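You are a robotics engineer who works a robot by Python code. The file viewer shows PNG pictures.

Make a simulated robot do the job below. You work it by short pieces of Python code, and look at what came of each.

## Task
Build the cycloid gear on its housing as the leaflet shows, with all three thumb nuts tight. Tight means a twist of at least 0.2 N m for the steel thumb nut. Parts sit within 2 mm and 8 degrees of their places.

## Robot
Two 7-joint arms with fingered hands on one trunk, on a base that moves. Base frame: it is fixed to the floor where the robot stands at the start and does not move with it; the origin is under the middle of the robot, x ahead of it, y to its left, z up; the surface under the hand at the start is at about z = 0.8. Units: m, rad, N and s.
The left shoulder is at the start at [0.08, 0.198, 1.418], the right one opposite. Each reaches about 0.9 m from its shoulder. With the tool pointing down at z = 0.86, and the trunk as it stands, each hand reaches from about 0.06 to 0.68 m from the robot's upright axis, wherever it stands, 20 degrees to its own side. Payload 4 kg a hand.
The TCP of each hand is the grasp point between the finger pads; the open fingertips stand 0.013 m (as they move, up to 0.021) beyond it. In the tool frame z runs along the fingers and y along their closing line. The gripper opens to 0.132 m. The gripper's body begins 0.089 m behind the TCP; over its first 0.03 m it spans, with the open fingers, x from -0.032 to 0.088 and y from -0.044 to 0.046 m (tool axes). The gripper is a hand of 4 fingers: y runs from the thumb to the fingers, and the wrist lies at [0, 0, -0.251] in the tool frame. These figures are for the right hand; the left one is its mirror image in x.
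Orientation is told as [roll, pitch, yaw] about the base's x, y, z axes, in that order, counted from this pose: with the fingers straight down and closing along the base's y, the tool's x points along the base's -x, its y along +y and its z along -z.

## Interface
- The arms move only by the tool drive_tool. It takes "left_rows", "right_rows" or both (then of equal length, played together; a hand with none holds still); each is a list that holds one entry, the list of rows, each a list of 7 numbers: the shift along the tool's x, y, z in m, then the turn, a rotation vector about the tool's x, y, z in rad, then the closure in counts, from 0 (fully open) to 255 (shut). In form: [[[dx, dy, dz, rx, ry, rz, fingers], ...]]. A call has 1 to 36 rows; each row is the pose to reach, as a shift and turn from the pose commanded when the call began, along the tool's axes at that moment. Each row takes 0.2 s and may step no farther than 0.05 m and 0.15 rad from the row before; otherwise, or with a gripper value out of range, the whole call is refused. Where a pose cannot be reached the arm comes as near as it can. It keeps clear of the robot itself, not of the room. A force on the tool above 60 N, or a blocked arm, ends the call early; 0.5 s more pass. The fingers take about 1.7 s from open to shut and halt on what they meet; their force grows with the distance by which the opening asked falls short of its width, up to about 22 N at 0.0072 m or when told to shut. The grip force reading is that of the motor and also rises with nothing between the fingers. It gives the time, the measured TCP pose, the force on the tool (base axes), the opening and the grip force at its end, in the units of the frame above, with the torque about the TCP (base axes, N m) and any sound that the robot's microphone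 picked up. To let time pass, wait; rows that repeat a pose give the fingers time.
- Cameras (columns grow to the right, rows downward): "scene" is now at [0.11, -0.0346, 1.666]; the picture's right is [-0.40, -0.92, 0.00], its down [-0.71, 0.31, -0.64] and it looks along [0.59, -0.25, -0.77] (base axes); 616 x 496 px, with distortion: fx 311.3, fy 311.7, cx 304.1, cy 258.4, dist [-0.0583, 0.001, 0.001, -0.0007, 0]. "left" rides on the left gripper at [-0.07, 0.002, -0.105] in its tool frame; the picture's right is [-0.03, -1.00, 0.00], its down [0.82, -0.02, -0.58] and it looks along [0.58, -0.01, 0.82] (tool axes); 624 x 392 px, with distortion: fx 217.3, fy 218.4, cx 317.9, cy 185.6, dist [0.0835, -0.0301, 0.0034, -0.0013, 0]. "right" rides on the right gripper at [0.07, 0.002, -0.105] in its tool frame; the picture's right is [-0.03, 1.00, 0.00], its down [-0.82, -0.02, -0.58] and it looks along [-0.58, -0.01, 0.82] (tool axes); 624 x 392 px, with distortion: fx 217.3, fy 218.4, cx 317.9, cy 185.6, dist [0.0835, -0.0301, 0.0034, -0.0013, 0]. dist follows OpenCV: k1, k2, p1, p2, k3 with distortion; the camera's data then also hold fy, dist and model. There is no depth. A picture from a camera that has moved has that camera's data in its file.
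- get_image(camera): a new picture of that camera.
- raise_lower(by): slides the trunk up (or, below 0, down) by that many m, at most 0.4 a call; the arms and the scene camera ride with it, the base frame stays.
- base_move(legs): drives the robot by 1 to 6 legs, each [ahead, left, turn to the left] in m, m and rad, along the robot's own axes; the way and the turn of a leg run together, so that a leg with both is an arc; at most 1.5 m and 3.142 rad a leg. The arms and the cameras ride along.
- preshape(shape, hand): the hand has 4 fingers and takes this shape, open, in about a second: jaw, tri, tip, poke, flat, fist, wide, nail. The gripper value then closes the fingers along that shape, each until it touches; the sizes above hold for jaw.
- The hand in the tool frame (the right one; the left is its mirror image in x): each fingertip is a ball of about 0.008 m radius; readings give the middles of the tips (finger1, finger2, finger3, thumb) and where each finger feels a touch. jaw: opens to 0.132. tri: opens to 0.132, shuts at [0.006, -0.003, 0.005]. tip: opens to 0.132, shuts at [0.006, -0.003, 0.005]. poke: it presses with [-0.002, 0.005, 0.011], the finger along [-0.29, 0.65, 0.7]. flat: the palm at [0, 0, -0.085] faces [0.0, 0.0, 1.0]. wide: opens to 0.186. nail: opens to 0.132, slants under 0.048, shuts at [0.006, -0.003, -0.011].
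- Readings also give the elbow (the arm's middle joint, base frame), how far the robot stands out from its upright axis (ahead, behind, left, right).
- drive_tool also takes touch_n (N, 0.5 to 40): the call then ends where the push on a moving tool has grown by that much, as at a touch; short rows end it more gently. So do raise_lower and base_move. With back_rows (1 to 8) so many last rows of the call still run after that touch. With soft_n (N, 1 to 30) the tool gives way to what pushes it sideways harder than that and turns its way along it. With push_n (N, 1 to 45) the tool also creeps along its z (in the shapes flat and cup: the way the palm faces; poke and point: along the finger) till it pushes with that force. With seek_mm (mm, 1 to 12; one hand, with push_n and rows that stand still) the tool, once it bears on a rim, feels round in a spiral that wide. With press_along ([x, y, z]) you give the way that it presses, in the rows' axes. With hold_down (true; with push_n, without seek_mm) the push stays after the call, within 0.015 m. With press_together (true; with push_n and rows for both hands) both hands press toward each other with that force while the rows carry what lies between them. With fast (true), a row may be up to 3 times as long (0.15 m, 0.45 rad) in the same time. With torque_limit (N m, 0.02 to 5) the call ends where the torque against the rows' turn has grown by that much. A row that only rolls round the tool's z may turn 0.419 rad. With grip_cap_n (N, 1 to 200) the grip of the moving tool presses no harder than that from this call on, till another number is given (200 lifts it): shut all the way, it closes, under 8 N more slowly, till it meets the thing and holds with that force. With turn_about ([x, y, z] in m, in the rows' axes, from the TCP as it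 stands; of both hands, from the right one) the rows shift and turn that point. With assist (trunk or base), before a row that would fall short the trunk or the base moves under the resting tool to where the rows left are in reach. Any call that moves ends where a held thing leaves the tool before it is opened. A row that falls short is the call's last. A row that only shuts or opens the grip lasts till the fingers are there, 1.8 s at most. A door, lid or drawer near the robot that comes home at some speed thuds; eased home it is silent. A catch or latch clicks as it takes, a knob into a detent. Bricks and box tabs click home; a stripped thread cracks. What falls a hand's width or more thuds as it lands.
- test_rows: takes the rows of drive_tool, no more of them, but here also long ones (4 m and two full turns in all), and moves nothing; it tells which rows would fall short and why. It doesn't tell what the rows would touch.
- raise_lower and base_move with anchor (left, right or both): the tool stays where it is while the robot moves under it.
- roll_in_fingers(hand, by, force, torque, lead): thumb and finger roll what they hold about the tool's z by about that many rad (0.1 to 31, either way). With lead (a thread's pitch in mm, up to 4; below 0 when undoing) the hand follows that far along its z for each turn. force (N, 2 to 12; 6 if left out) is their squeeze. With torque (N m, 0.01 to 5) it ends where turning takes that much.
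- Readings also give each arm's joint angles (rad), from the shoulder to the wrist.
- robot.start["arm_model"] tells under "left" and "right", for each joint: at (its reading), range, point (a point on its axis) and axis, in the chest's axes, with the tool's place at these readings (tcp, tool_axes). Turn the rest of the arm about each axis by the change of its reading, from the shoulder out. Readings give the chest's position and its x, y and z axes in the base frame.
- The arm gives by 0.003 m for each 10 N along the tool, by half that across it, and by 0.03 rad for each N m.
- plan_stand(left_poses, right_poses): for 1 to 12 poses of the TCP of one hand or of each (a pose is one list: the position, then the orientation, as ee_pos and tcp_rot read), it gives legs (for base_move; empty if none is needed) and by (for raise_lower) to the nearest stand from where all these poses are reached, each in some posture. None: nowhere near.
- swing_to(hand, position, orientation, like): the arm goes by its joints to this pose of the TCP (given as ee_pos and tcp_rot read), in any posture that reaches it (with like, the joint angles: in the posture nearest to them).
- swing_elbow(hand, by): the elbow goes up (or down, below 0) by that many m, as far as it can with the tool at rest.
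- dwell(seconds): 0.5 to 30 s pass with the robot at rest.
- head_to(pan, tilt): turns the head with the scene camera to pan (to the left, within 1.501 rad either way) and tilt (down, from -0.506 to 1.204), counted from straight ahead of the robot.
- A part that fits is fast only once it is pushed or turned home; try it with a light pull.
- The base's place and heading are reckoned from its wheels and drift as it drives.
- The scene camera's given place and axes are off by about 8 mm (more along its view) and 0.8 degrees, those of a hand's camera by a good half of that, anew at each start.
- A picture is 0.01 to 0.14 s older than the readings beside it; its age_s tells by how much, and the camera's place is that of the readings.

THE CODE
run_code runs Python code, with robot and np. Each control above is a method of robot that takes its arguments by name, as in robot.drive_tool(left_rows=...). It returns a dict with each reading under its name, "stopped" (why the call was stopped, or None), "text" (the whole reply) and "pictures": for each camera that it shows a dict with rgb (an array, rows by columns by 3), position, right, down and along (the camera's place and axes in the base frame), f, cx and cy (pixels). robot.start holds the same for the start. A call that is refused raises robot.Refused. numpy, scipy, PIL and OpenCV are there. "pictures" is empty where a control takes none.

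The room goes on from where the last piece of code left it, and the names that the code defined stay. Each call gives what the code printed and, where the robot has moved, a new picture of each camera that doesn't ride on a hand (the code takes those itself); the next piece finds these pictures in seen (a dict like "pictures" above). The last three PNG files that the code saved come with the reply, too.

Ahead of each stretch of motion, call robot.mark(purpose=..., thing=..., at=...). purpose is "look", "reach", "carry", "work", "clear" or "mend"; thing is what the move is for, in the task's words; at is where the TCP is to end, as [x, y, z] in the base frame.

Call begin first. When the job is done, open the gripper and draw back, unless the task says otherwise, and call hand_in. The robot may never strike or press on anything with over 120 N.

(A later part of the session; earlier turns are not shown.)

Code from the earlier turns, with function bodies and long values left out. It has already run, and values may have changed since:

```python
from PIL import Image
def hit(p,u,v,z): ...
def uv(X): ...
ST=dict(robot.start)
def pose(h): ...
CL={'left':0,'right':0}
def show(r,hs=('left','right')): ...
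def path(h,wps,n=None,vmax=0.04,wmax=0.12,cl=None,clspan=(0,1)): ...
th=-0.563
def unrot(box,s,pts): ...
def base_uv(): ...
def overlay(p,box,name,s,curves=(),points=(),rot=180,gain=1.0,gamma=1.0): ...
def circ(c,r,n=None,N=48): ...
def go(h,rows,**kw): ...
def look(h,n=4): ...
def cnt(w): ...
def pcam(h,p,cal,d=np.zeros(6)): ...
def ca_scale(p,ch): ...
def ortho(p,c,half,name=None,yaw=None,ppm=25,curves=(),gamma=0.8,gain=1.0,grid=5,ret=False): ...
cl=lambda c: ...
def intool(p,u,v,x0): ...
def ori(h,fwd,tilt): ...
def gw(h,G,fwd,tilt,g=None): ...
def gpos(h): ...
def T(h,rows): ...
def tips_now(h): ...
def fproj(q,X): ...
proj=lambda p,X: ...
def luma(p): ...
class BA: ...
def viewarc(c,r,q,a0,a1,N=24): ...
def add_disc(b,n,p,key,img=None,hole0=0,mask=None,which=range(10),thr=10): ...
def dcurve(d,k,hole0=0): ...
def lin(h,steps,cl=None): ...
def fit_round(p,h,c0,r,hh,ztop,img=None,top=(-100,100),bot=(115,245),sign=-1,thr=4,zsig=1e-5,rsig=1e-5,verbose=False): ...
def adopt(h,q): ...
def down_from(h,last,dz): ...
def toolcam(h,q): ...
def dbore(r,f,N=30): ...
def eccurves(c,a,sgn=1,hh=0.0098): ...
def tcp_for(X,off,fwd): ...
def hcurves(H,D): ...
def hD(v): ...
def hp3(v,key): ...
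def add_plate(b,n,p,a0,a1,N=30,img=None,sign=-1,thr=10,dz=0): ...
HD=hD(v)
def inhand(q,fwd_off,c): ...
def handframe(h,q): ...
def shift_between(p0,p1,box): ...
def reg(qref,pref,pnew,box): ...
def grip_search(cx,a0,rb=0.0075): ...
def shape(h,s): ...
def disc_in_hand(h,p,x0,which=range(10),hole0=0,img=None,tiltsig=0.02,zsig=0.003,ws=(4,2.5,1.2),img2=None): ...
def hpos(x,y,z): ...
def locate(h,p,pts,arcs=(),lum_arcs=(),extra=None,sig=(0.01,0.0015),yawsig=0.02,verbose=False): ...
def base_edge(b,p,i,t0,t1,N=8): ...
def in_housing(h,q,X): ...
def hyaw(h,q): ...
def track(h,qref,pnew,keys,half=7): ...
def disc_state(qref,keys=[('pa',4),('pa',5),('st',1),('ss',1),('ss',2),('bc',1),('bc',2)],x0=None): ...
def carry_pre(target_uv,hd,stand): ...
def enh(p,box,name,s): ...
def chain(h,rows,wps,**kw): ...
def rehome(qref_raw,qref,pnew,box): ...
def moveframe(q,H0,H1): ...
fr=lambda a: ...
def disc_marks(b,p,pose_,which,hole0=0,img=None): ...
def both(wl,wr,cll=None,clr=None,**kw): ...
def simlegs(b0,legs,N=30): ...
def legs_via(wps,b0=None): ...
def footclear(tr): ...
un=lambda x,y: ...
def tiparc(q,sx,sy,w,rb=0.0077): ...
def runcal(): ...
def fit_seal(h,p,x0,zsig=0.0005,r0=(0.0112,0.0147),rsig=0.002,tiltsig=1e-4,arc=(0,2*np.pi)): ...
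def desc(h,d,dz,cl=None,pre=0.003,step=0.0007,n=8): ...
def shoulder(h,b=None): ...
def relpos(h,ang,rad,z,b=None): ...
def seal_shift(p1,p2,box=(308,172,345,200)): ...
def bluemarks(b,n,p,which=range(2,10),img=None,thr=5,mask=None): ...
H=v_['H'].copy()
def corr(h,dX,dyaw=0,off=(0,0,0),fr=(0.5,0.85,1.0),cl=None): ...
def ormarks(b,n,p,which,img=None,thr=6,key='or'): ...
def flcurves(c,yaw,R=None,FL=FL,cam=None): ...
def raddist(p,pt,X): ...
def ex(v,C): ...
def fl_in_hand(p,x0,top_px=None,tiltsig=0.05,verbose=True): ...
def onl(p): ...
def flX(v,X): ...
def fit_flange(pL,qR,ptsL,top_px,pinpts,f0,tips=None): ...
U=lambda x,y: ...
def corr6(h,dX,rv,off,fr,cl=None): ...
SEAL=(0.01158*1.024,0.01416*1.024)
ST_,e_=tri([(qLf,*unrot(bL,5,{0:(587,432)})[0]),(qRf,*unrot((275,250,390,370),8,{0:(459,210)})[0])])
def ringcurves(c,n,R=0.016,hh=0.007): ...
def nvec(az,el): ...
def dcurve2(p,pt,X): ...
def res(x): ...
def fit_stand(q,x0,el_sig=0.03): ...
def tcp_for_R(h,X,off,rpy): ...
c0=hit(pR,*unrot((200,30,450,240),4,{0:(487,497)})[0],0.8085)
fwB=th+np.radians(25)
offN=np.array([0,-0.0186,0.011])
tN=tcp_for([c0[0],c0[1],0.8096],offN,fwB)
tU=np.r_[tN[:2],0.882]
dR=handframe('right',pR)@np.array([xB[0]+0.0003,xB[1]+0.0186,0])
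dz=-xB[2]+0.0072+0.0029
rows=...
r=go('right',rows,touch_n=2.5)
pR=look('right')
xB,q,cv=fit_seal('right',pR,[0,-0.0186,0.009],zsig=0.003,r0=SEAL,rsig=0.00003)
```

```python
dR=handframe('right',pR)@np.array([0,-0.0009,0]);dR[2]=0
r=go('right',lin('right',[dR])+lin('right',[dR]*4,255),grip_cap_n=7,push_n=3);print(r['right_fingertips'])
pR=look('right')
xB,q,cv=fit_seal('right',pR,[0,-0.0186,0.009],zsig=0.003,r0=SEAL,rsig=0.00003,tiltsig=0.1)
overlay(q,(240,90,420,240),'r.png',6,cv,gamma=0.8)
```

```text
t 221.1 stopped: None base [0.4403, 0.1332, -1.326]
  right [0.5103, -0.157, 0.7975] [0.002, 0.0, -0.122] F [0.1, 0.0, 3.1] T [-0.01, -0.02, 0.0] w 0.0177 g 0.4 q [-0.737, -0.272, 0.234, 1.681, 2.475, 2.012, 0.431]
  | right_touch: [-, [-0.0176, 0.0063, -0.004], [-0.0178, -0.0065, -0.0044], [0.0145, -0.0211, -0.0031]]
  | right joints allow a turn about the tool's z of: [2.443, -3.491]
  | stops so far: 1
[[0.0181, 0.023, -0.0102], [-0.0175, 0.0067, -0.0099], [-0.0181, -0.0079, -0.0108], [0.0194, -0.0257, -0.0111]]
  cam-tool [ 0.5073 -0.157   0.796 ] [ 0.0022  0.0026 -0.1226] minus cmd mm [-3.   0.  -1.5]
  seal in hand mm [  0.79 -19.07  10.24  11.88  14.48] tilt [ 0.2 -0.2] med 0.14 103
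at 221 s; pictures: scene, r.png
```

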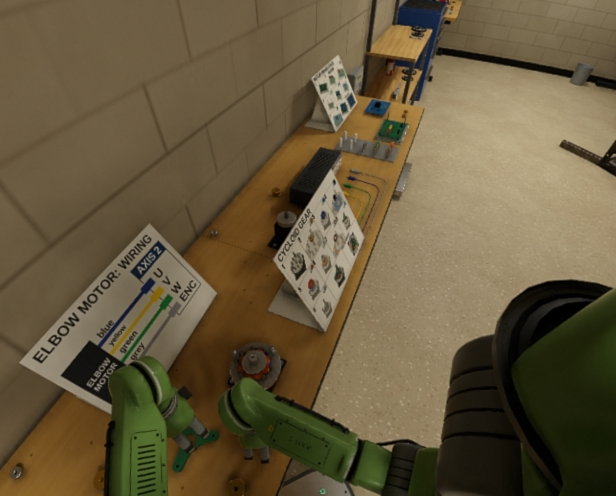

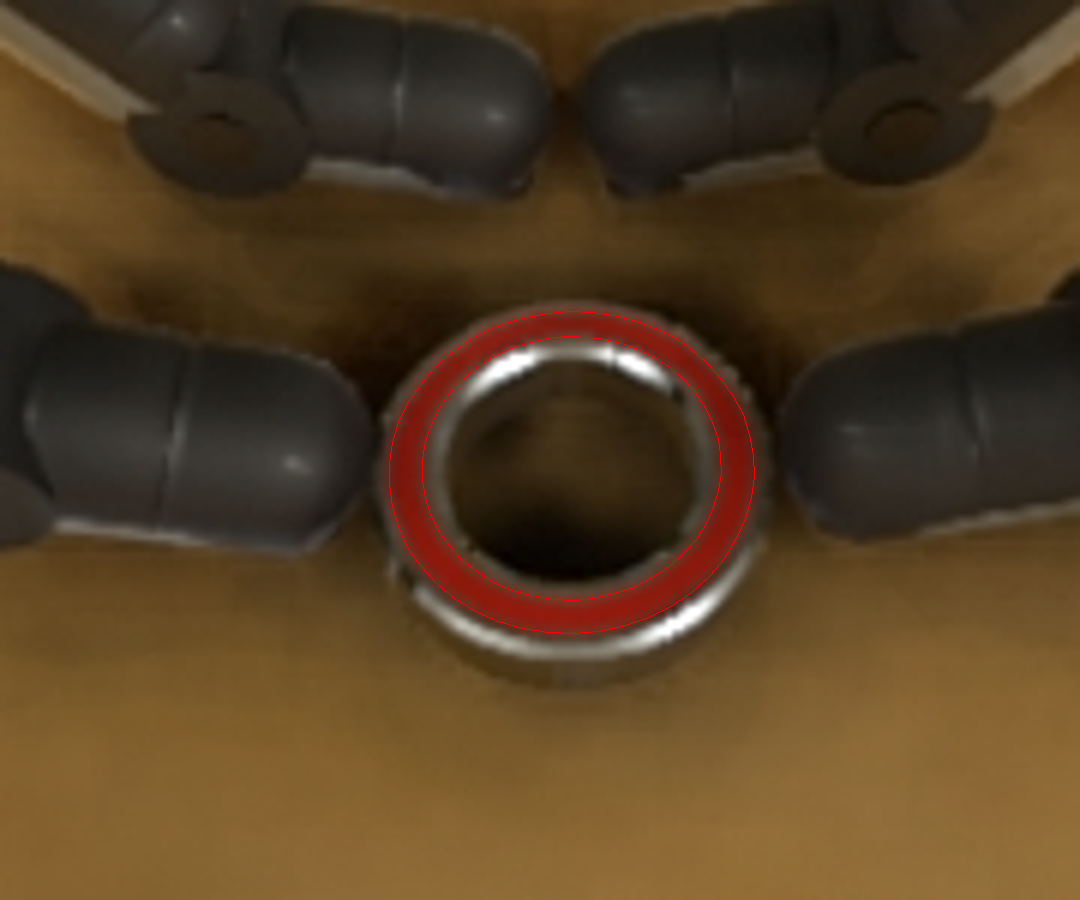

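```python
r=go('right',lin('right',[[0,0,0]]*5+[[0,0,0.002],[0,0,0.005],[0,0,0.009]],255),grip_cap_n=12);print(r['right_fingertips'])
pR=look('right')
xB,q,cv=fit_seal('right',pR,[0,-0.0186,0.009],zsig=0.003,r0=SEAL,rsig=0.00003,tiltsig=0.1)
overlay(q,(240,90,420,240),'r.png',6,cv,gamma=0.8)
```

```text
t 223.2 stopped: None base [0.4403, 0.1332, -1.326]
  right [0.5092, -0.1573, 0.805] [0.002, 0.0, -0.122] F [-0.9, -0.5, -1.2] T [-0.02, -0.02, 0.0] w 0.0112 g 5.7 q [-0.737, -0.283, 0.251, 1.698, 2.456, 2.047, 0.412]
  | right_touch: [[0.0205, 0.0166, -0.0043], -, -, [0.0208, -0.0145, -0.003]]
  | right joints allow a turn about the tool's z of: [2.618, -3.491]
  | stops so far: 1
  cmd [ 0.5103 -0.157   0.8065] [ 0.002 -0.    -0.122] reading-cmd mm [-1.1 -0.3 -1.5]
[[0.0181, 0.0209, -0.0107], [-0.0178, 0.0049, -0.011], [-0.0187, -0.0058, -0.0114], [0.0183, -0.0205, -0.0098]]
  cam-tool [ 0.5073 -0.1572  0.8029] [ 0.0008  0.0034 -0.1217] minus cmd mm [-3.  -0.2 -3.6]
  seal in hand mm [ -0.42 -20.34   4.91  11.88  14.48] tilt [-1.2  4.7] med 0.16 102
at 223 s; pictures: scene, r.png
```

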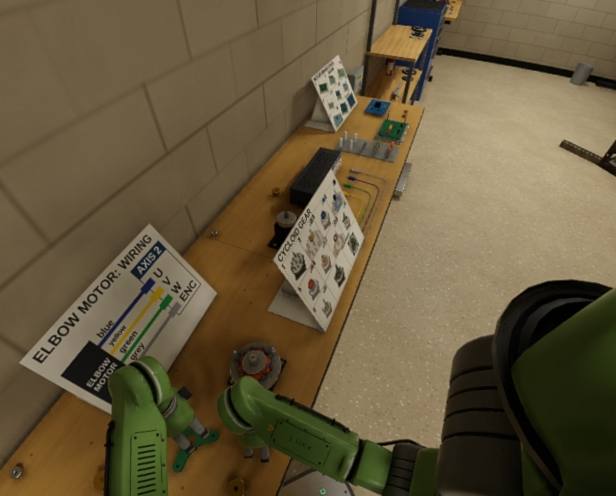

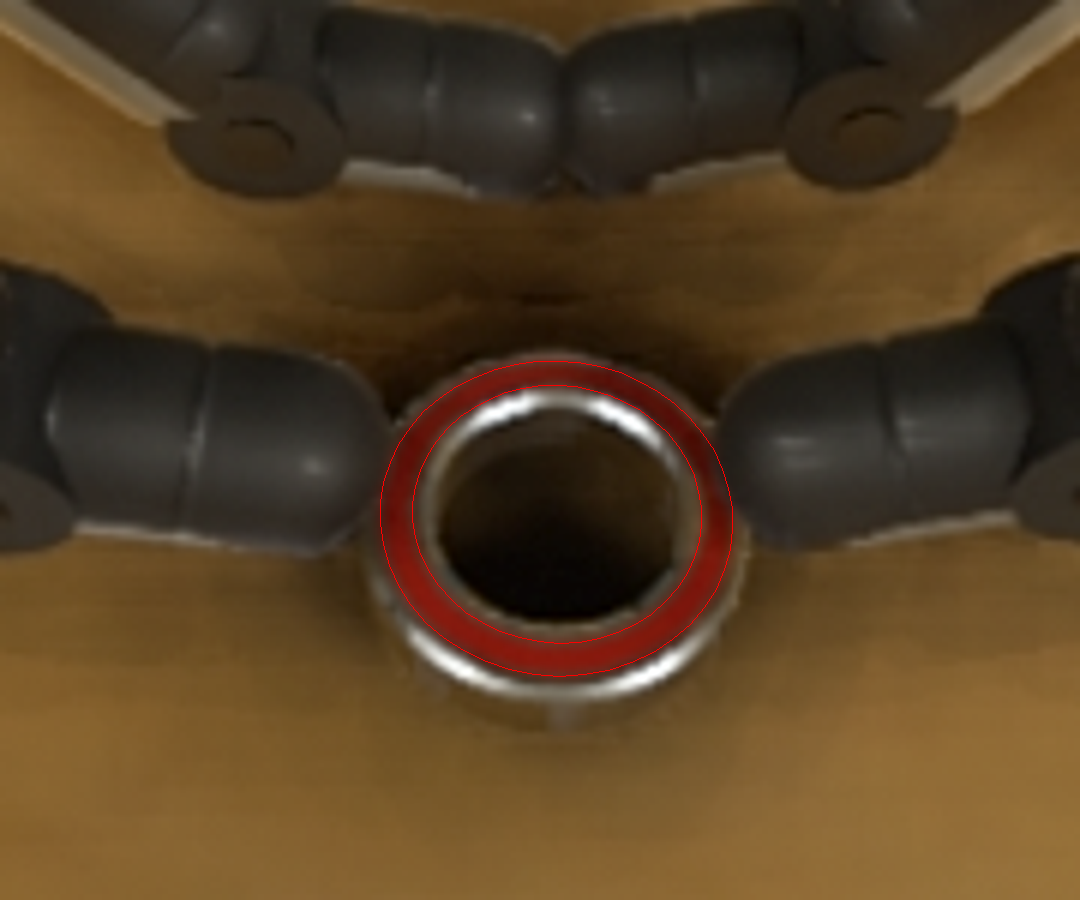

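```python
dR=handframe('right',pR)@np.array([0,-0.0012,0]);dR[2]=0
r=go('right',lin('right',[[0,0,-0.0015]],255)+lin('right',[[0,0,-0.0015]],cnt(0.039))+lin('right',[dR-[0,0,z] for z in (0.004,0.006,0.007,0.0077,0.0084,0.0091,0.0098,0.0105,0.0112,0.0119)],cnt(0.039)),touch_n=2.5);print(r['right_fingertips'])
pR=look('right')
xB,q,cv=fit_seal('right',pR,[0,-0.0186,0.009],zsig=0.003,r0=SEAL,rsig=0.00003,tiltsig=0.1)
overlay(q,(240,90,420,240),'r.png',6,cv,gamma=0.8)
```

```text
t 225.9 stopped: stopped in row 7 (right hand): the force on the tool changed by as much as was asked; the commanded pose now lies on the row's line, as far along as the tool got base [0.4403, 0.1332, -1.326]
  right [0.508, -0.1569, 0.7972] [0.003, 0.0, -0.122] F [-0.6, 1.0, 2.4] T [0.09, 0.02, -0.01] w 0.0394 g 0.0 q [-0.733, -0.276, 0.237, 1.682, 2.473, 2.016, 0.426]
  | right_touch: [[0.0186, 0.0231, -0.0022], [-0.0185, 0.0226, -0.0022], [-0.019, -0.023, -0.0026], -]
  | right joints allow a turn about the tool's z of: [2.443, -3.491]
  | stops so far: 1
  | stopped in row 7 (right hand): the force on the tool changed by as much as was asked; the commanded pose now lies on the row's line, as far along as the tool got
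[[0.0185, 0.0266, -0.0112], [-0.0176, 0.0273, -0.0105], [-0.0183, -0.0275, -0.0106], [0.0194, -0.0276, -0.0108]]
  cam-tool [ 0.5079 -0.1561  0.7956] [ 0.0049  0.0023 -0.1216] minus cmd mm [-0.1  0.8 -1.6]
  seal in hand mm [ -1.16 -19.08   9.46  11.88  14.48] tilt [ 0.1 -0.3] med 0.12 103
at 226 s; pictures: scene, r.png
```

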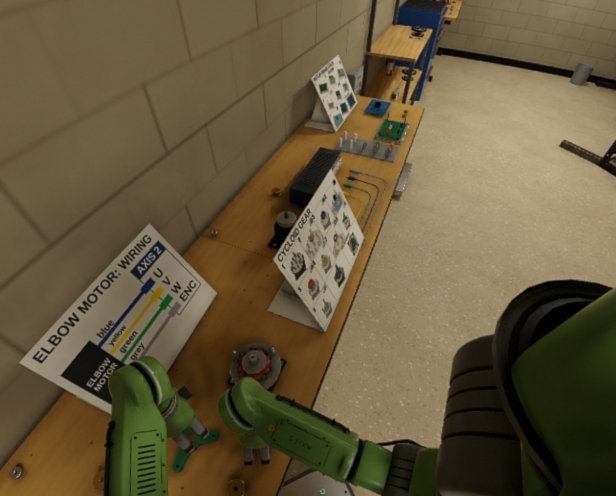

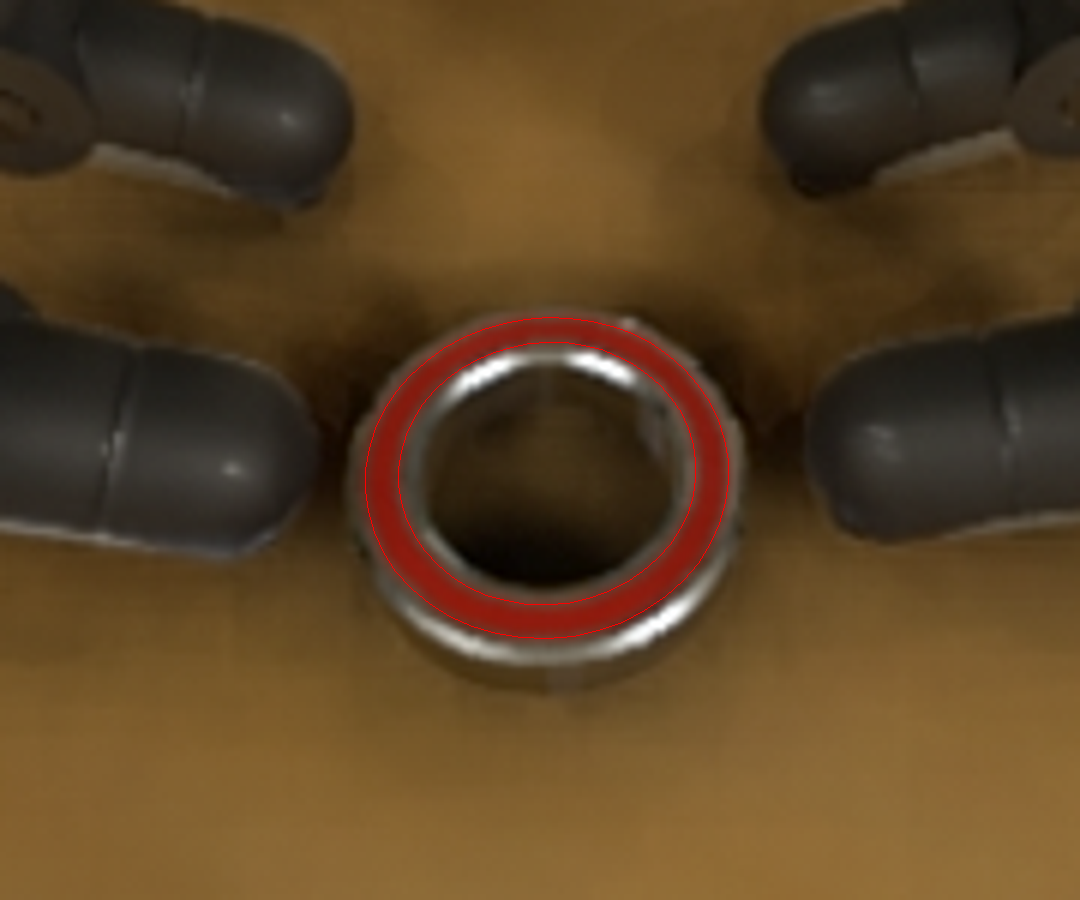

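```python
r=go('right',lin('right',[[0,0,0]]*8,255),grip_cap_n=16,push_n=2);print(r['right_fingertips'])
pR=look('right')
xB,q,cv=fit_seal('right',pR,[0,-0.0186,0.009],zsig=0.003,r0=SEAL,rsig=0.00003,tiltsig=0.1)
overlay(q,(240,90,420,240),'r.png',6,cv,gamma=0.8)
```

```text
t 228.4 stopped: None base [0.4403, 0.1332, -1.326]
  right [0.5079, -0.1568, 0.7969] [0.002, 0.001, -0.122] F [0.3, -0.1, 2.1] T [0.0, 0.05, -0.03] w 0.0126 g 12.0 q [-0.735, -0.276, 0.236, 1.682, 2.473, 2.014, 0.428]
  | right_touch: [[0.0185, 0.0164, -0.0106], -, -, [0.0188, -0.0148, -0.0104]]
  | right joints allow a turn about the tool's z of: [2.443, -3.491]
  | stops so far: 1
[[0.0177, 0.0215, -0.0107], [-0.0183, 0.0059, -0.0123], [-0.0178, -0.0061, -0.0118], [0.0192, -0.0213, -0.0106]]
  cam-tool [ 0.5077 -0.156   0.7953] [ 0.0035  0.003  -0.1219] minus cmd mm [-0.2  0.8 -1.6]
  seal in hand mm [ -0.55 -20.14   9.8   11.88  14.48] tilt [ 0.3 -0.3] med 0.14 101
at 228 s; pictures: scene, r.png
```

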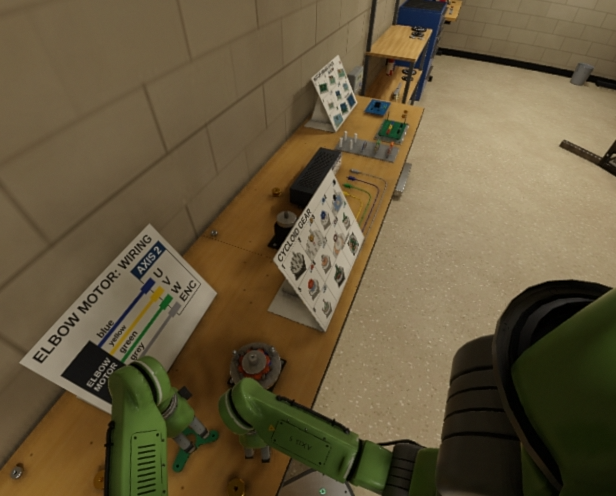

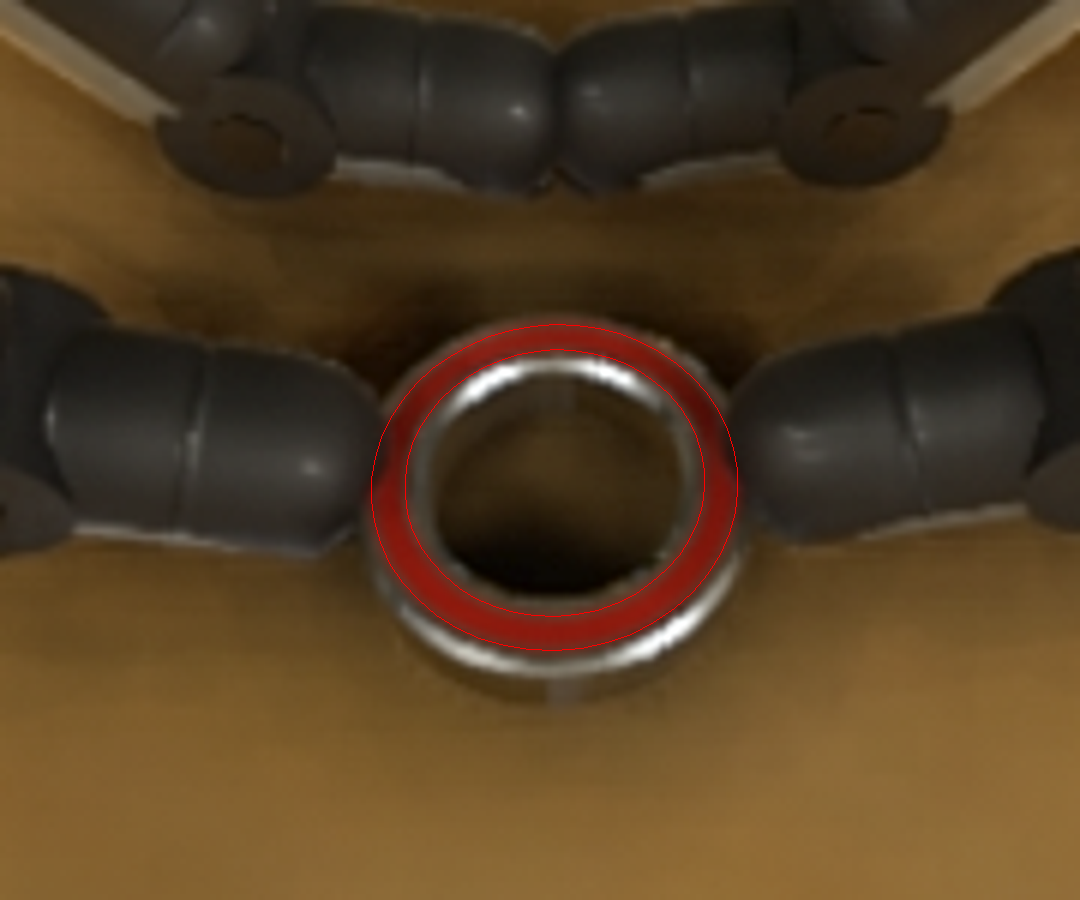

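```python
robot.mark(purpose='carry',thing='bearing',at=list(map(float,hpos(0,0.0186,0.024))))
r=go('right',lin('right',[[0,0,0.002],[0,0,0.006],[0,0,0.011]],255));print(r['right_fingertips'])
pR=look('right')
xB,q,cv=fit_seal('right',pR,xB[:3],zsig=0.003,r0=SEAL,rsig=0.00003,tiltsig=0.1)
overlay(q,(240,90,420,240),'r.png',6,cv,gamma=0.8)
```

```text
t 229.5 stopped: None base [0.4403, 0.1332, -1.326]
  right [0.5071, -0.1567, 0.8061] [0.002, 0.0, -0.122] F [-0.6, 0.6, -0.3] T [-0.02, -0.02, 0.0] w 0.012 g 7.7 q [-0.735, -0.29, 0.257, 1.703, 2.45, 2.058, 0.405]
  | right_touch: [[0.0206, 0.0164, -0.0048], -, -, [0.0201, -0.0146, -0.0066]]
  | right joints allow a turn about the tool's z of: [2.618, -3.491]
  | stops so far: 1
  cmd [ 0.5079 -0.1568  0.8079] [ 0.002  0.001 -0.122] reading-cmd mm [-0.8  0.1 -1.8]
[[0.0179, 0.0208, -0.0091], [-0.0183, 0.0057, -0.0112], [-0.0178, -0.0058, -0.0112], [0.0192, -0.0213, -0.0106]]
  cam-tool [ 0.5063 -0.1553  0.8041] [ 0.0018  0.0012 -0.1226] minus cmd mm [-1.6  1.5 -3.8]
  seal in hand mm [ -1.07 -20.44   6.62  11.88  14.48] tilt [-1.7 -8.4] med 0.27 103
at 230 s; pictures: scene, r.png
```

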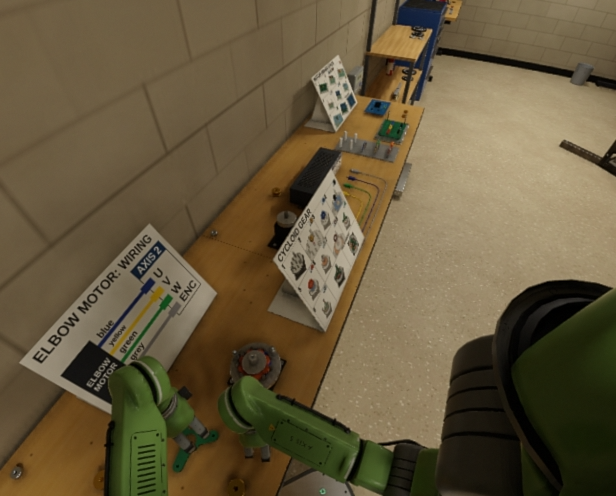

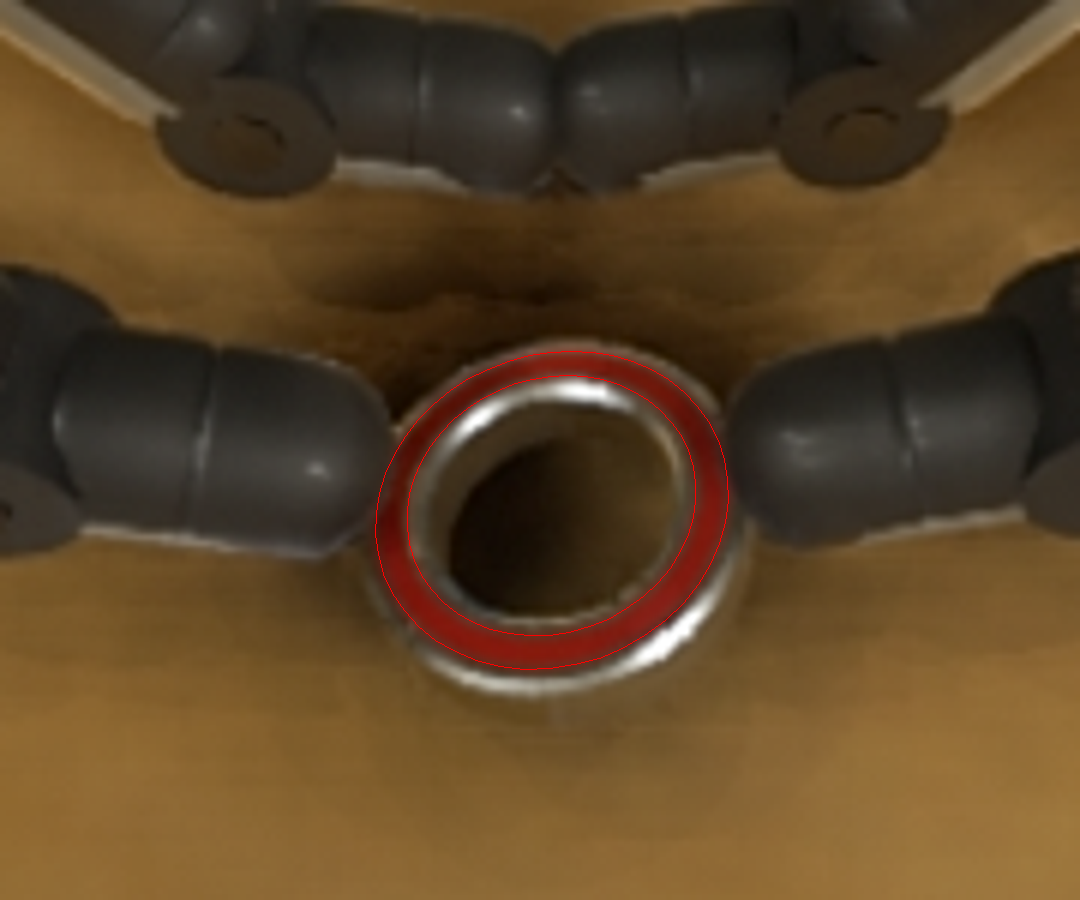

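```python
robot.mark(purpose='mend',thing='bearing',at=list(map(float,[c0[0],c0[1],0.797])))
dR=handframe('right',pR)@np.array([-0.0003,-0.0204,0]);dR[2]=0
rows=lin('right',[[0,0,-0.003]],255)+lin('right',[[0,0,-0.003]],cnt(0.039))
rows+=lin('right',[dR*0.3-[0,0,0.004]],cnt(0.039))+lin('right',[dR*0.7-[0,0,0.005]],cnt(0.036))+lin('right',[dR-[0,0,0.006]],cnt(0.030))
r=go('right',rows);print(r['right_fingertips'])
pR=look('right')
xB,q,cv=fit_seal('right',pR,[0,0,0.006],zsig=0.003,r0=SEAL,rsig=0.00003,tiltsig=0.01)
overlay(q,(240,110,420,260),'r.png',6,cv,gamma=0.8)
```

```text
t 232.2 stopped: None base [0.4403, 0.1332, -1.326]
  right [0.4884, -0.154, 0.8009] [0.003, 0.0, -0.122] F [-0.5, -0.3, 0.2] T [0.01, -0.01, -0.01] w 0.03 g 0.0 q [-0.7, -0.339, 0.246, 1.738, 2.471, 2.021, 0.389]
  | right joints allow a turn about the tool's z of: [2.618, -3.491]
  | stops so far: 1
  cmd [ 0.4877 -0.154   0.8019] [ 0.002  0.001 -0.122] reading-cmd mm [ 0.7  0.  -1. ]
[[0.0178, 0.0202, -0.0127], [-0.0177, 0.0197, -0.0121], [-0.0182, -0.0198, -0.0119], [0.0191, -0.0224, -0.0126]]
  cam-tool [ 0.4866 -0.1534  0.7986] [ 0.004   0.0012 -0.1232] minus cmd mm [-1.1  0.7 -3.3]
  seal in hand mm [-0.29 -0.33  6.41 11.88 14.48] tilt [0.1 0.1] med 0.31 103
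at 232 s; pictures: scene, r.png
```

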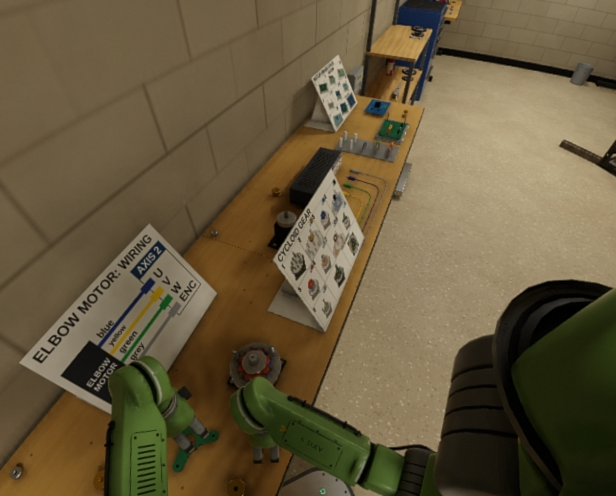

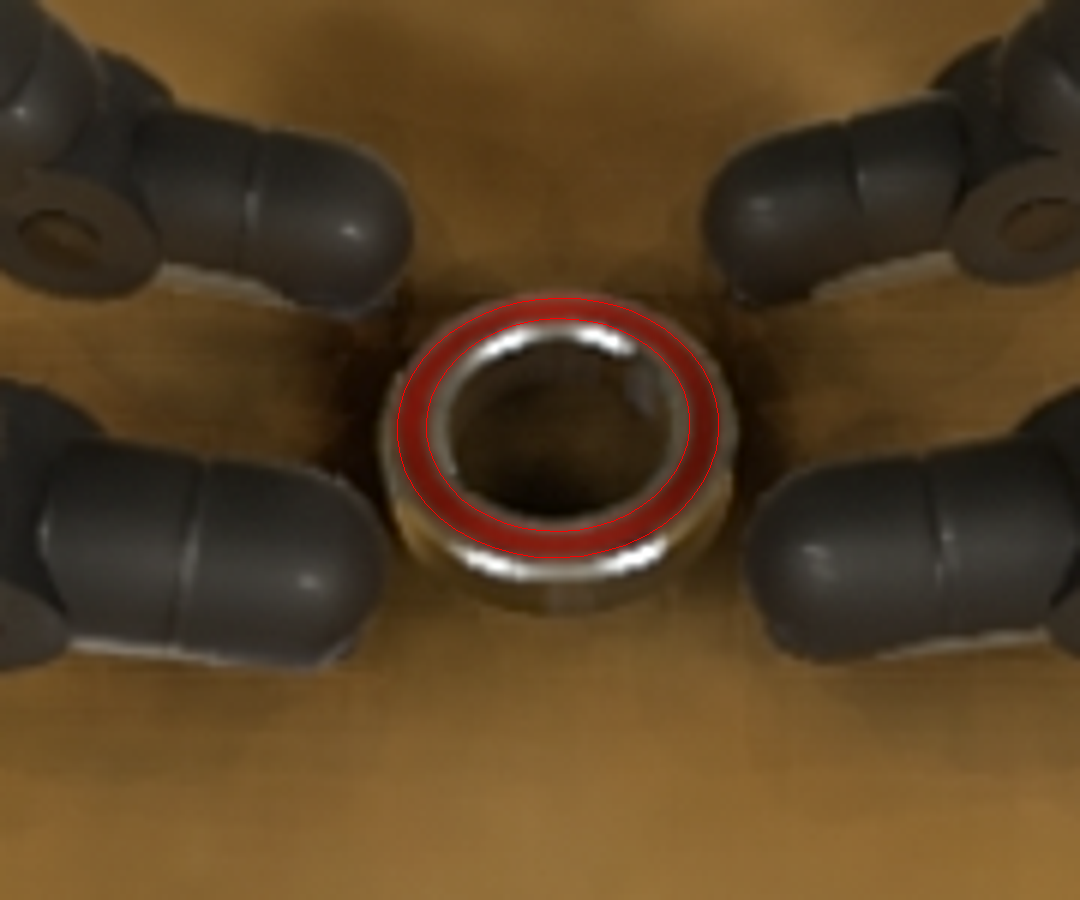

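```python
r=go('right',lin('right',[[0,0,-z] for z in (0.002,0.003,0.0037,0.0044,0.0051,0.0058,0.0065,0.0072,0.0079)]),touch_n=2.0);print(r['right_fingertips'])
r=go('right',lin('right',[[0,0,0]]*6,255),grip_cap_n=12,push_n=3);print(r['right_fingertips'])
pR=look('right')
xB,q,cv=fit_seal('right',pR,[0,0,0.0095],zsig=0.003,r0=SEAL,rsig=0.00003,tiltsig=0.1)
overlay(q,(240,110,420,260),'r.png',6,cv,gamma=0.7)
```

```text
t 233.7 stopped: stopped in row 5 (right hand): the force on the tool changed by as much as was asked; the commanded pose now lies on the row's line, as far along as the tool got base [0.4403, 0.1332, -1.326]
  right [0.4872, -0.1537, 0.7969] [0.002, 0.0, -0.122] F [-0.3, -0.6, 2.3] T [-0.03, -0.05, -0.03] w 0.0297 g 0.1 q [-0.7, -0.335, 0.241, 1.731, 2.478, 2.005, 0.398]
  | right_touch: [-, [-0.018, 0.0184, -0.0028], [-0.0179, -0.0185, -0.0032], -]
  | right joints allow a turn about the tool's z of: [2.618, -3.491]
  | stops so far: 1
  | stopped in row 5 (right hand): the force on the tool changed by as much as was asked; the commanded pose now lies on the row's line, as far along as the tool got
[[0.0179, 0.0218, -0.0106], [-0.0176, 0.0236, -0.0111], [-0.0173, -0.0229, -0.0112], [0.019, -0.023, -0.0116]]
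t 236.1 stopped: None base [0.4403, 0.1332, -1.326]
  right [0.4868, -0.1537, 0.7947] [0.003, 0.0, -0.122] F [0.0, 1.0, 2.5] T [0.02, -0.01, -0.02] w 0.0076 g 11.8 q [-0.7, -0.333, 0.237, 1.726, 2.482, 2.0, 0.401]
  | right_touch: [[0.0142, 0.0072, -0.0108], [-0.0143, 0.0049, -0.0118], [-0.0139, -0.0085, -0.0116], [0.0138, -0.0092, -0.0117]]
  | right joints allow a turn about the tool's z of: [2.618, -3.491]
  | stops so far: 1
[[0.0176, 0.0094, -0.0119], [-0.0179, 0.0083, -0.012], [-0.0183, -0.0108, -0.0124], [0.0189, -0.0121, -0.0127]]
  cam-tool [ 0.4865 -0.1535  0.7942] [ 0.0027  0.003  -0.1231] minus cmd mm [-0.3  0.2 -0.5]
  seal in hand mm [ 0.96  0.58 12.36 11.87 14.49] tilt [ 0.9 -1. ] med 0.28 97
at 236 s; pictures: scene, r.png
```

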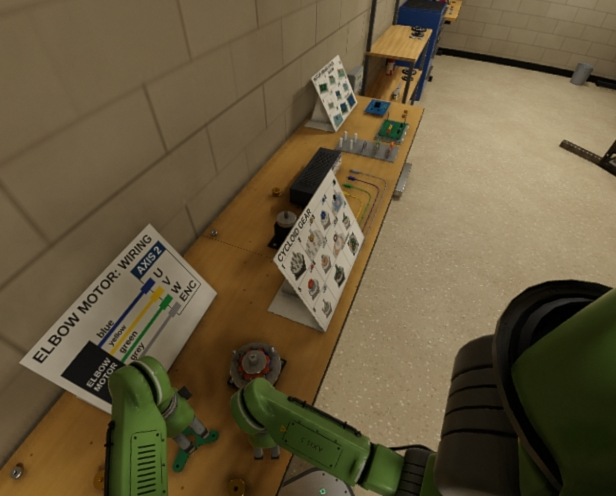

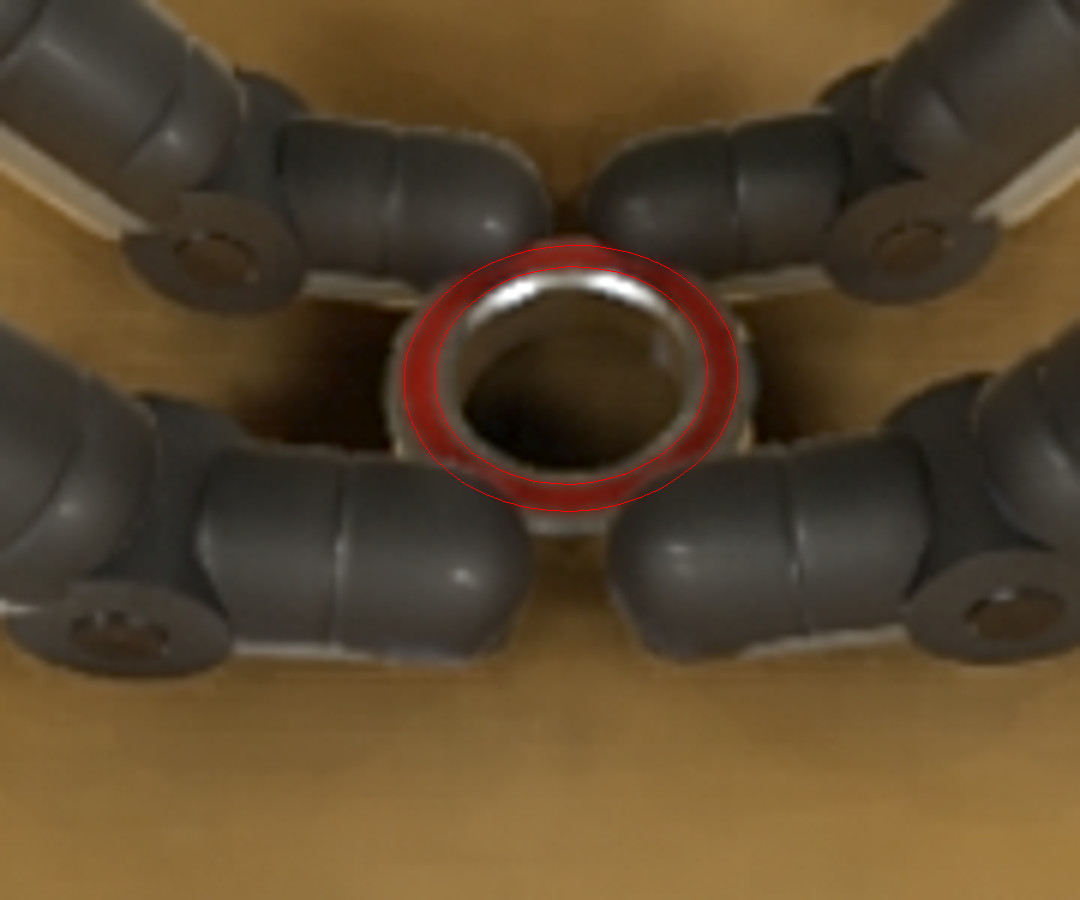

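```python
import inspect
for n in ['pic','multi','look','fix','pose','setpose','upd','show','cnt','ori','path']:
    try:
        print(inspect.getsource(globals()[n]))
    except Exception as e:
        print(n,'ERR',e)
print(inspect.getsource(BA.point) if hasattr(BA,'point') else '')
for k in ST:
    if k.startswith('right_') or k.startswith('left_'): print(k,ST[k])
print(CL,pose('right')[0],pose('left')[0])
```

```text
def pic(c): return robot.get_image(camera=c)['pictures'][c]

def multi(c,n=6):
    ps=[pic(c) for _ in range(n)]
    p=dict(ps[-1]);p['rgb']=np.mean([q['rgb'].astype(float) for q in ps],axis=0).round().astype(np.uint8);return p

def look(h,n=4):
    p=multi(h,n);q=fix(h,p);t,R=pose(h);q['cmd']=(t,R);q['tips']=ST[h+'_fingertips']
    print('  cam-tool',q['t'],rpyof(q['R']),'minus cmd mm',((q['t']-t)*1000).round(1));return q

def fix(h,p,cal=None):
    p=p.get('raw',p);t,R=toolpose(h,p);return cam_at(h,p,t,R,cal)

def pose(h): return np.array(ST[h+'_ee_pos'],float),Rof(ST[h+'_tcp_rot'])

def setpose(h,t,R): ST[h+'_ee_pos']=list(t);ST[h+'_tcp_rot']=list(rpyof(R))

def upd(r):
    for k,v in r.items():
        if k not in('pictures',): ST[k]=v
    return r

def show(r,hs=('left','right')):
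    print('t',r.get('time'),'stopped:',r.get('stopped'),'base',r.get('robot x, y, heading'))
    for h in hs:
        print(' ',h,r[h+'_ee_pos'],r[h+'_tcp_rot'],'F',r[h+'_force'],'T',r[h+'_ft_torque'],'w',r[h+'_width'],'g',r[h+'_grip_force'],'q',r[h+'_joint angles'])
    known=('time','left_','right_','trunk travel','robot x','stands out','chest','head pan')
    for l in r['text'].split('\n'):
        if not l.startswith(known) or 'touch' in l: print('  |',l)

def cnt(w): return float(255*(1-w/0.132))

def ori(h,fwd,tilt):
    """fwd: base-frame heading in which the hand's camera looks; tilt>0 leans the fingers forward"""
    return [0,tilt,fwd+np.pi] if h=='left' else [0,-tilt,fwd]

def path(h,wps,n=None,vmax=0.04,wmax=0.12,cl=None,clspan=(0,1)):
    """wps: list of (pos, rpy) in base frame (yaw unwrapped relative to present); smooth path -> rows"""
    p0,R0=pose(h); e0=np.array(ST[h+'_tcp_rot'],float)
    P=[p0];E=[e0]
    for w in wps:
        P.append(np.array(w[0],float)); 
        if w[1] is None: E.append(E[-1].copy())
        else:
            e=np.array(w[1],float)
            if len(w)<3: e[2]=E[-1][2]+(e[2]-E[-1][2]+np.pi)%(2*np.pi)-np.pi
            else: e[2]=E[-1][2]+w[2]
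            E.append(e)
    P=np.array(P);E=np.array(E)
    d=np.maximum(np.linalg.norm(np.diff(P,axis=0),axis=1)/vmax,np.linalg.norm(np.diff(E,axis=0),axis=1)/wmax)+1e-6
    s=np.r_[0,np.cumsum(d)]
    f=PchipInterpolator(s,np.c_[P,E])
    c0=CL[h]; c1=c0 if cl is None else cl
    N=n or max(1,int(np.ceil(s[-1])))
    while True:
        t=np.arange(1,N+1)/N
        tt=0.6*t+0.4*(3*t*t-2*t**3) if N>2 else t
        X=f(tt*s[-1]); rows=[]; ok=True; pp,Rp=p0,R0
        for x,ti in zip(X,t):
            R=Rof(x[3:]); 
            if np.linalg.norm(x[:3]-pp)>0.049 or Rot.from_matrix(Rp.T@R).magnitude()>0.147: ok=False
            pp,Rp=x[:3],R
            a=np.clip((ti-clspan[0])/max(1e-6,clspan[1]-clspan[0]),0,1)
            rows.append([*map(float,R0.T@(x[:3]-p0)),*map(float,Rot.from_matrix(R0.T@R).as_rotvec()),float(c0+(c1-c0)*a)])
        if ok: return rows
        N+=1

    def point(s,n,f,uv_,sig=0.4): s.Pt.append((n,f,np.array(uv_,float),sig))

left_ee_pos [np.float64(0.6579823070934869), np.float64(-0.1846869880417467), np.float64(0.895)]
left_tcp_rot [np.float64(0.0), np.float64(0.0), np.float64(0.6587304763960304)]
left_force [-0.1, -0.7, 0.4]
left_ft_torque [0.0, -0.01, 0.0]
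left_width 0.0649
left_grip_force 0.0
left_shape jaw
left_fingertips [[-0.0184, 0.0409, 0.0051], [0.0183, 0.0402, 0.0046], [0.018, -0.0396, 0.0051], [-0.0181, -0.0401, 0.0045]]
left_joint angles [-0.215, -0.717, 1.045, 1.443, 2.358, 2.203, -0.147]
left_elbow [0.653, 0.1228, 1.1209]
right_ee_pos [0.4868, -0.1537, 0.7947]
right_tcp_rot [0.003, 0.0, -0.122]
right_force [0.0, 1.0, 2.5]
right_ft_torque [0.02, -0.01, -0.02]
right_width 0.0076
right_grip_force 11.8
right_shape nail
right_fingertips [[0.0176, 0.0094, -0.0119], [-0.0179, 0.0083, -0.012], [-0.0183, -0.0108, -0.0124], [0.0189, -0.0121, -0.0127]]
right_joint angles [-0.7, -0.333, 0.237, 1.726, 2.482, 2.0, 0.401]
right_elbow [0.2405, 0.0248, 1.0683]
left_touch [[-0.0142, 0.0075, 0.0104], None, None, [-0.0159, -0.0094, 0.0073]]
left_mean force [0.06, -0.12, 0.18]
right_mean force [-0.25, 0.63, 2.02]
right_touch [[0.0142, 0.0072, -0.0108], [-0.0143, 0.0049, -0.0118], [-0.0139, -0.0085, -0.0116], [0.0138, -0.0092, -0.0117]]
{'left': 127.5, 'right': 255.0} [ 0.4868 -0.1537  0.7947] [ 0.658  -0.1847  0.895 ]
at 236 s; pictures: none, as the robot has not moved
```

```python
robot.mark(purpose="carry",thing="bearing",at=[float(ST_[0]),float(ST_[1]),0.918])
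r=go('right',lin('right',[[0,0,0.003],[0,0,0.008],[0,0,0.016],[0,0,0.026]]))
pR=look('right',5)
x1,q1,cv=fit_seal('right',pR,xB[:3],zsig=0.002,r0=SEAL,rsig=3e-5,tiltsig=0.1)
overlay(q1,(255,40,405,190),'a.png',6,cv)
Image.fromarray(pR['rgb']).resize((1248,784),Image.BICUBIC).rotate(180).save('b.png')
print(ST['right_fingertips'],ST['right_touch'])
```

```text
t 237.3 stopped: None base [0.4403, 0.1332, -1.326]
  right [0.4869, -0.1541, 0.8209] [0.002, 0.0, -0.122] F [-0.1, -0.3, -0.2] T [-0.01, 0.04, -0.03] w 0.0073 g 12.0 q [-0.702, -0.365, 0.29, 1.78, 2.421, 2.11, 0.34]
  | right_touch: [[0.0142, 0.0071, -0.0116], [-0.014, 0.0054, -0.0117], [-0.0142, -0.0073, -0.0114], [0.0144, -0.0092, -0.0122]]
  | right joints allow a turn about the tool's z of: [2.618, -3.316]
  | stops so far: 1
  cmd [ 0.4868 -0.1537  0.8207] [ 0.003  0.    -0.122] reading-cmd mm [ 0.1 -0.4  0.2]
  cam-tool [ 0.4863 -0.1533  0.82  ] [ 0.0019  0.0009 -0.1222] minus cmd mm [-0.5  0.4 -0.7]
  seal in hand mm [ 0.96  0.47 12.39 11.88 14.48] tilt [ 1.1 -0.8] med 0.31 97
[[0.0176, 0.0094, -0.0119], [-0.0179, 0.0083, -0.012], [-0.0183, -0.0108, -0.0124], [0.0189, -0.0121, -0.0127]] [[0.0142, 0.0071, -0.0116], [-0.014, 0.0054, -0.0117], [-0.0142, -0.0073, -0.0114], [0.0144, -0.0092, -0.0122]]
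at 237 s; pictures: scene, a.png, b.png
```

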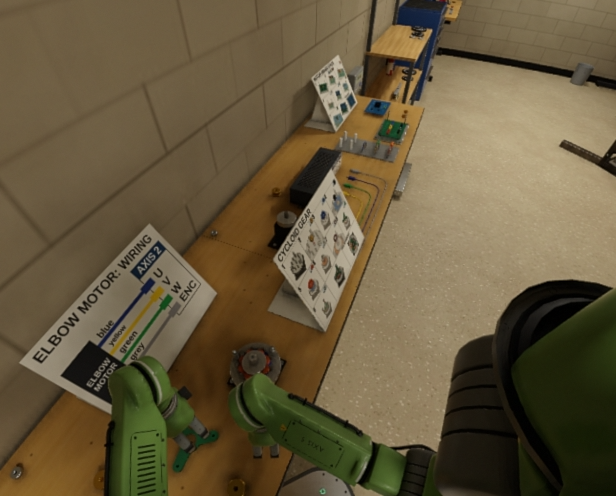

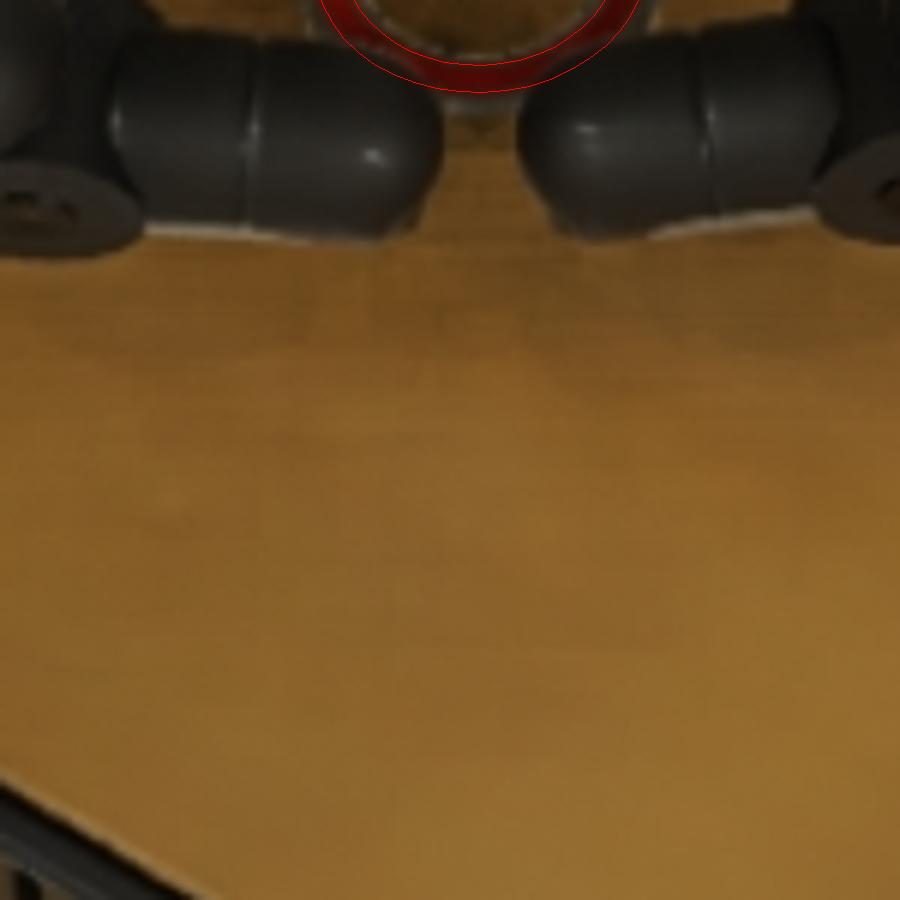

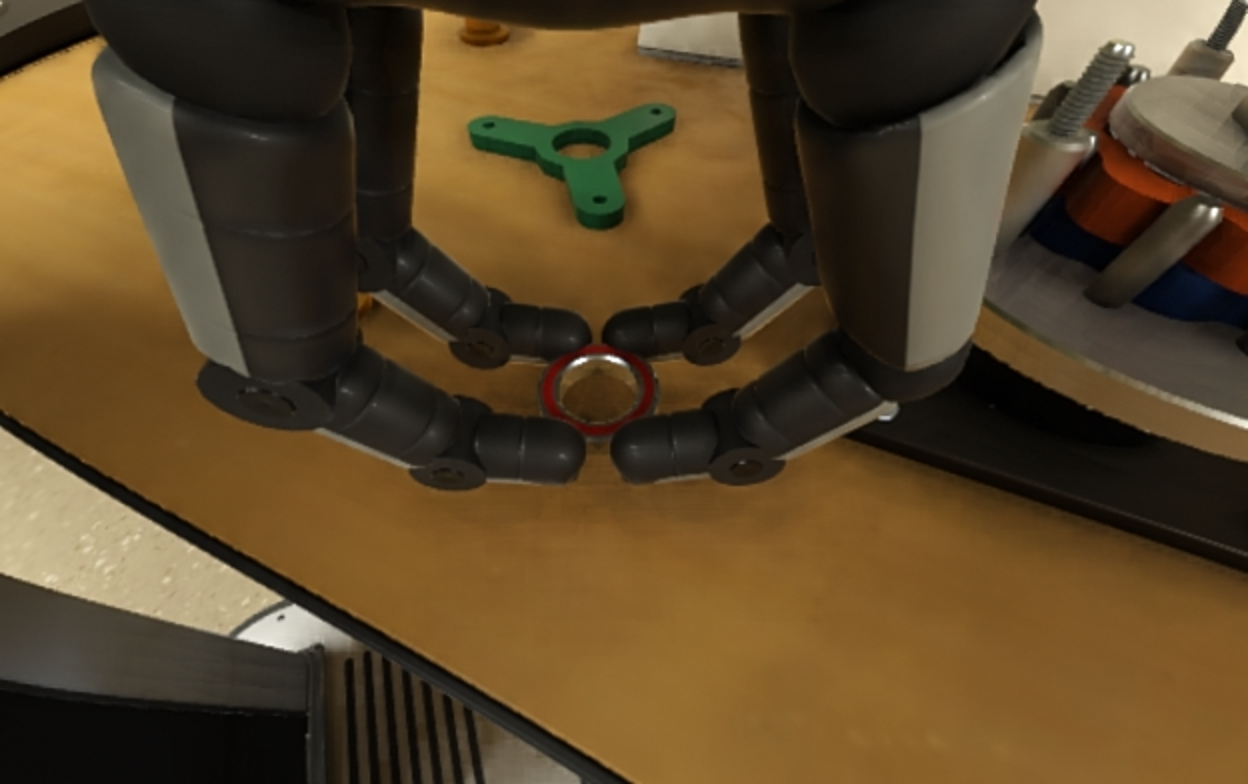

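```python
xB=x1.copy()
fwI=th+np.radians(29)
offB=np.array([xB[0],xB[1],xB[2]-0.007])
tg=tcp_for(ST_+[0,0,0.013],offB,fwI)
p0,_=pose('right')
wps=[(p0+[0.001,-0.008,0.055],None),(np.r_[p0[:2]+0.35*(tg[:2]-p0[:2]),0.922],None),(np.r_[p0[:2]+0.8*(tg[:2]-p0[:2]),0.922],ori('right',fwI,0)),(tg,ori('right',fwI,0))]
rows=path('right',wps,vmax=0.025)
print(tg,len(rows),T('right',rows))
r=go('right',rows)
pR=look('right',5);pL=look('left',5)
x1,q1,cv=fit_seal('right',pR,xB[:3],zsig=0.002,r0=SEAL,rsig=3e-5,tiltsig=0.1)
Image.fromarray(pR['rgb']).resize((1248,784),Image.BICUBIC).rotate(180).save('b.png')
overlay(pR,(235,90,415,270),'a.png',6,hcurves(H,HD)+[circ(ST_,0.0098)])
overlay(pL,(240,250,420,392),'c.png',6,hcurves(H,HD)+[circ(ST_,0.0098)])
```

```text
[ 0.4999 -0.3098  0.9143] 9 every row is in reach
t 239.6 stopped: None base [0.4403, 0.1332, -1.326]
  right [0.5002, -0.3097, 0.9146] [0.002, 0.0, -0.064] F [-0.2, 0.6, -0.2] T [0.01, -0.02, -0.02] w 0.0071 g 12.3 q [-0.398, -0.094, 0.567, 1.457, 2.154, 2.501, -0.283]
  | right_touch: [[0.0145, 0.0086, -0.0117], [-0.0144, 0.0049, -0.0121], [-0.0137, -0.0068, -0.0124], [0.0144, -0.009, -0.0121]]
  | right joints allow a turn about the tool's z of: [3.316, -2.967]
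  | stops so far: 1
  cmd [ 0.4999 -0.3098  0.9143] [ 0.      0.     -0.0569] reading-cmd mm [0.3 0.1 0.3]
  cam-tool [ 0.4996 -0.3078  0.9147] [-0.0003  0.0027 -0.0651] minus cmd mm [-0.2  2.   0.4]
  cam-tool [ 0.6599 -0.1871  0.8933] [-0.0074  0.0004  0.6573] minus cmd mm [ 2.  -2.4 -1.7]
  seal in hand mm [ 1.12  0.22 12.58 11.88 14.48] tilt [ 0.9 -0.2] med 0.33 91
at 240 s; pictures: scene, b.png, a.png, c.png
```

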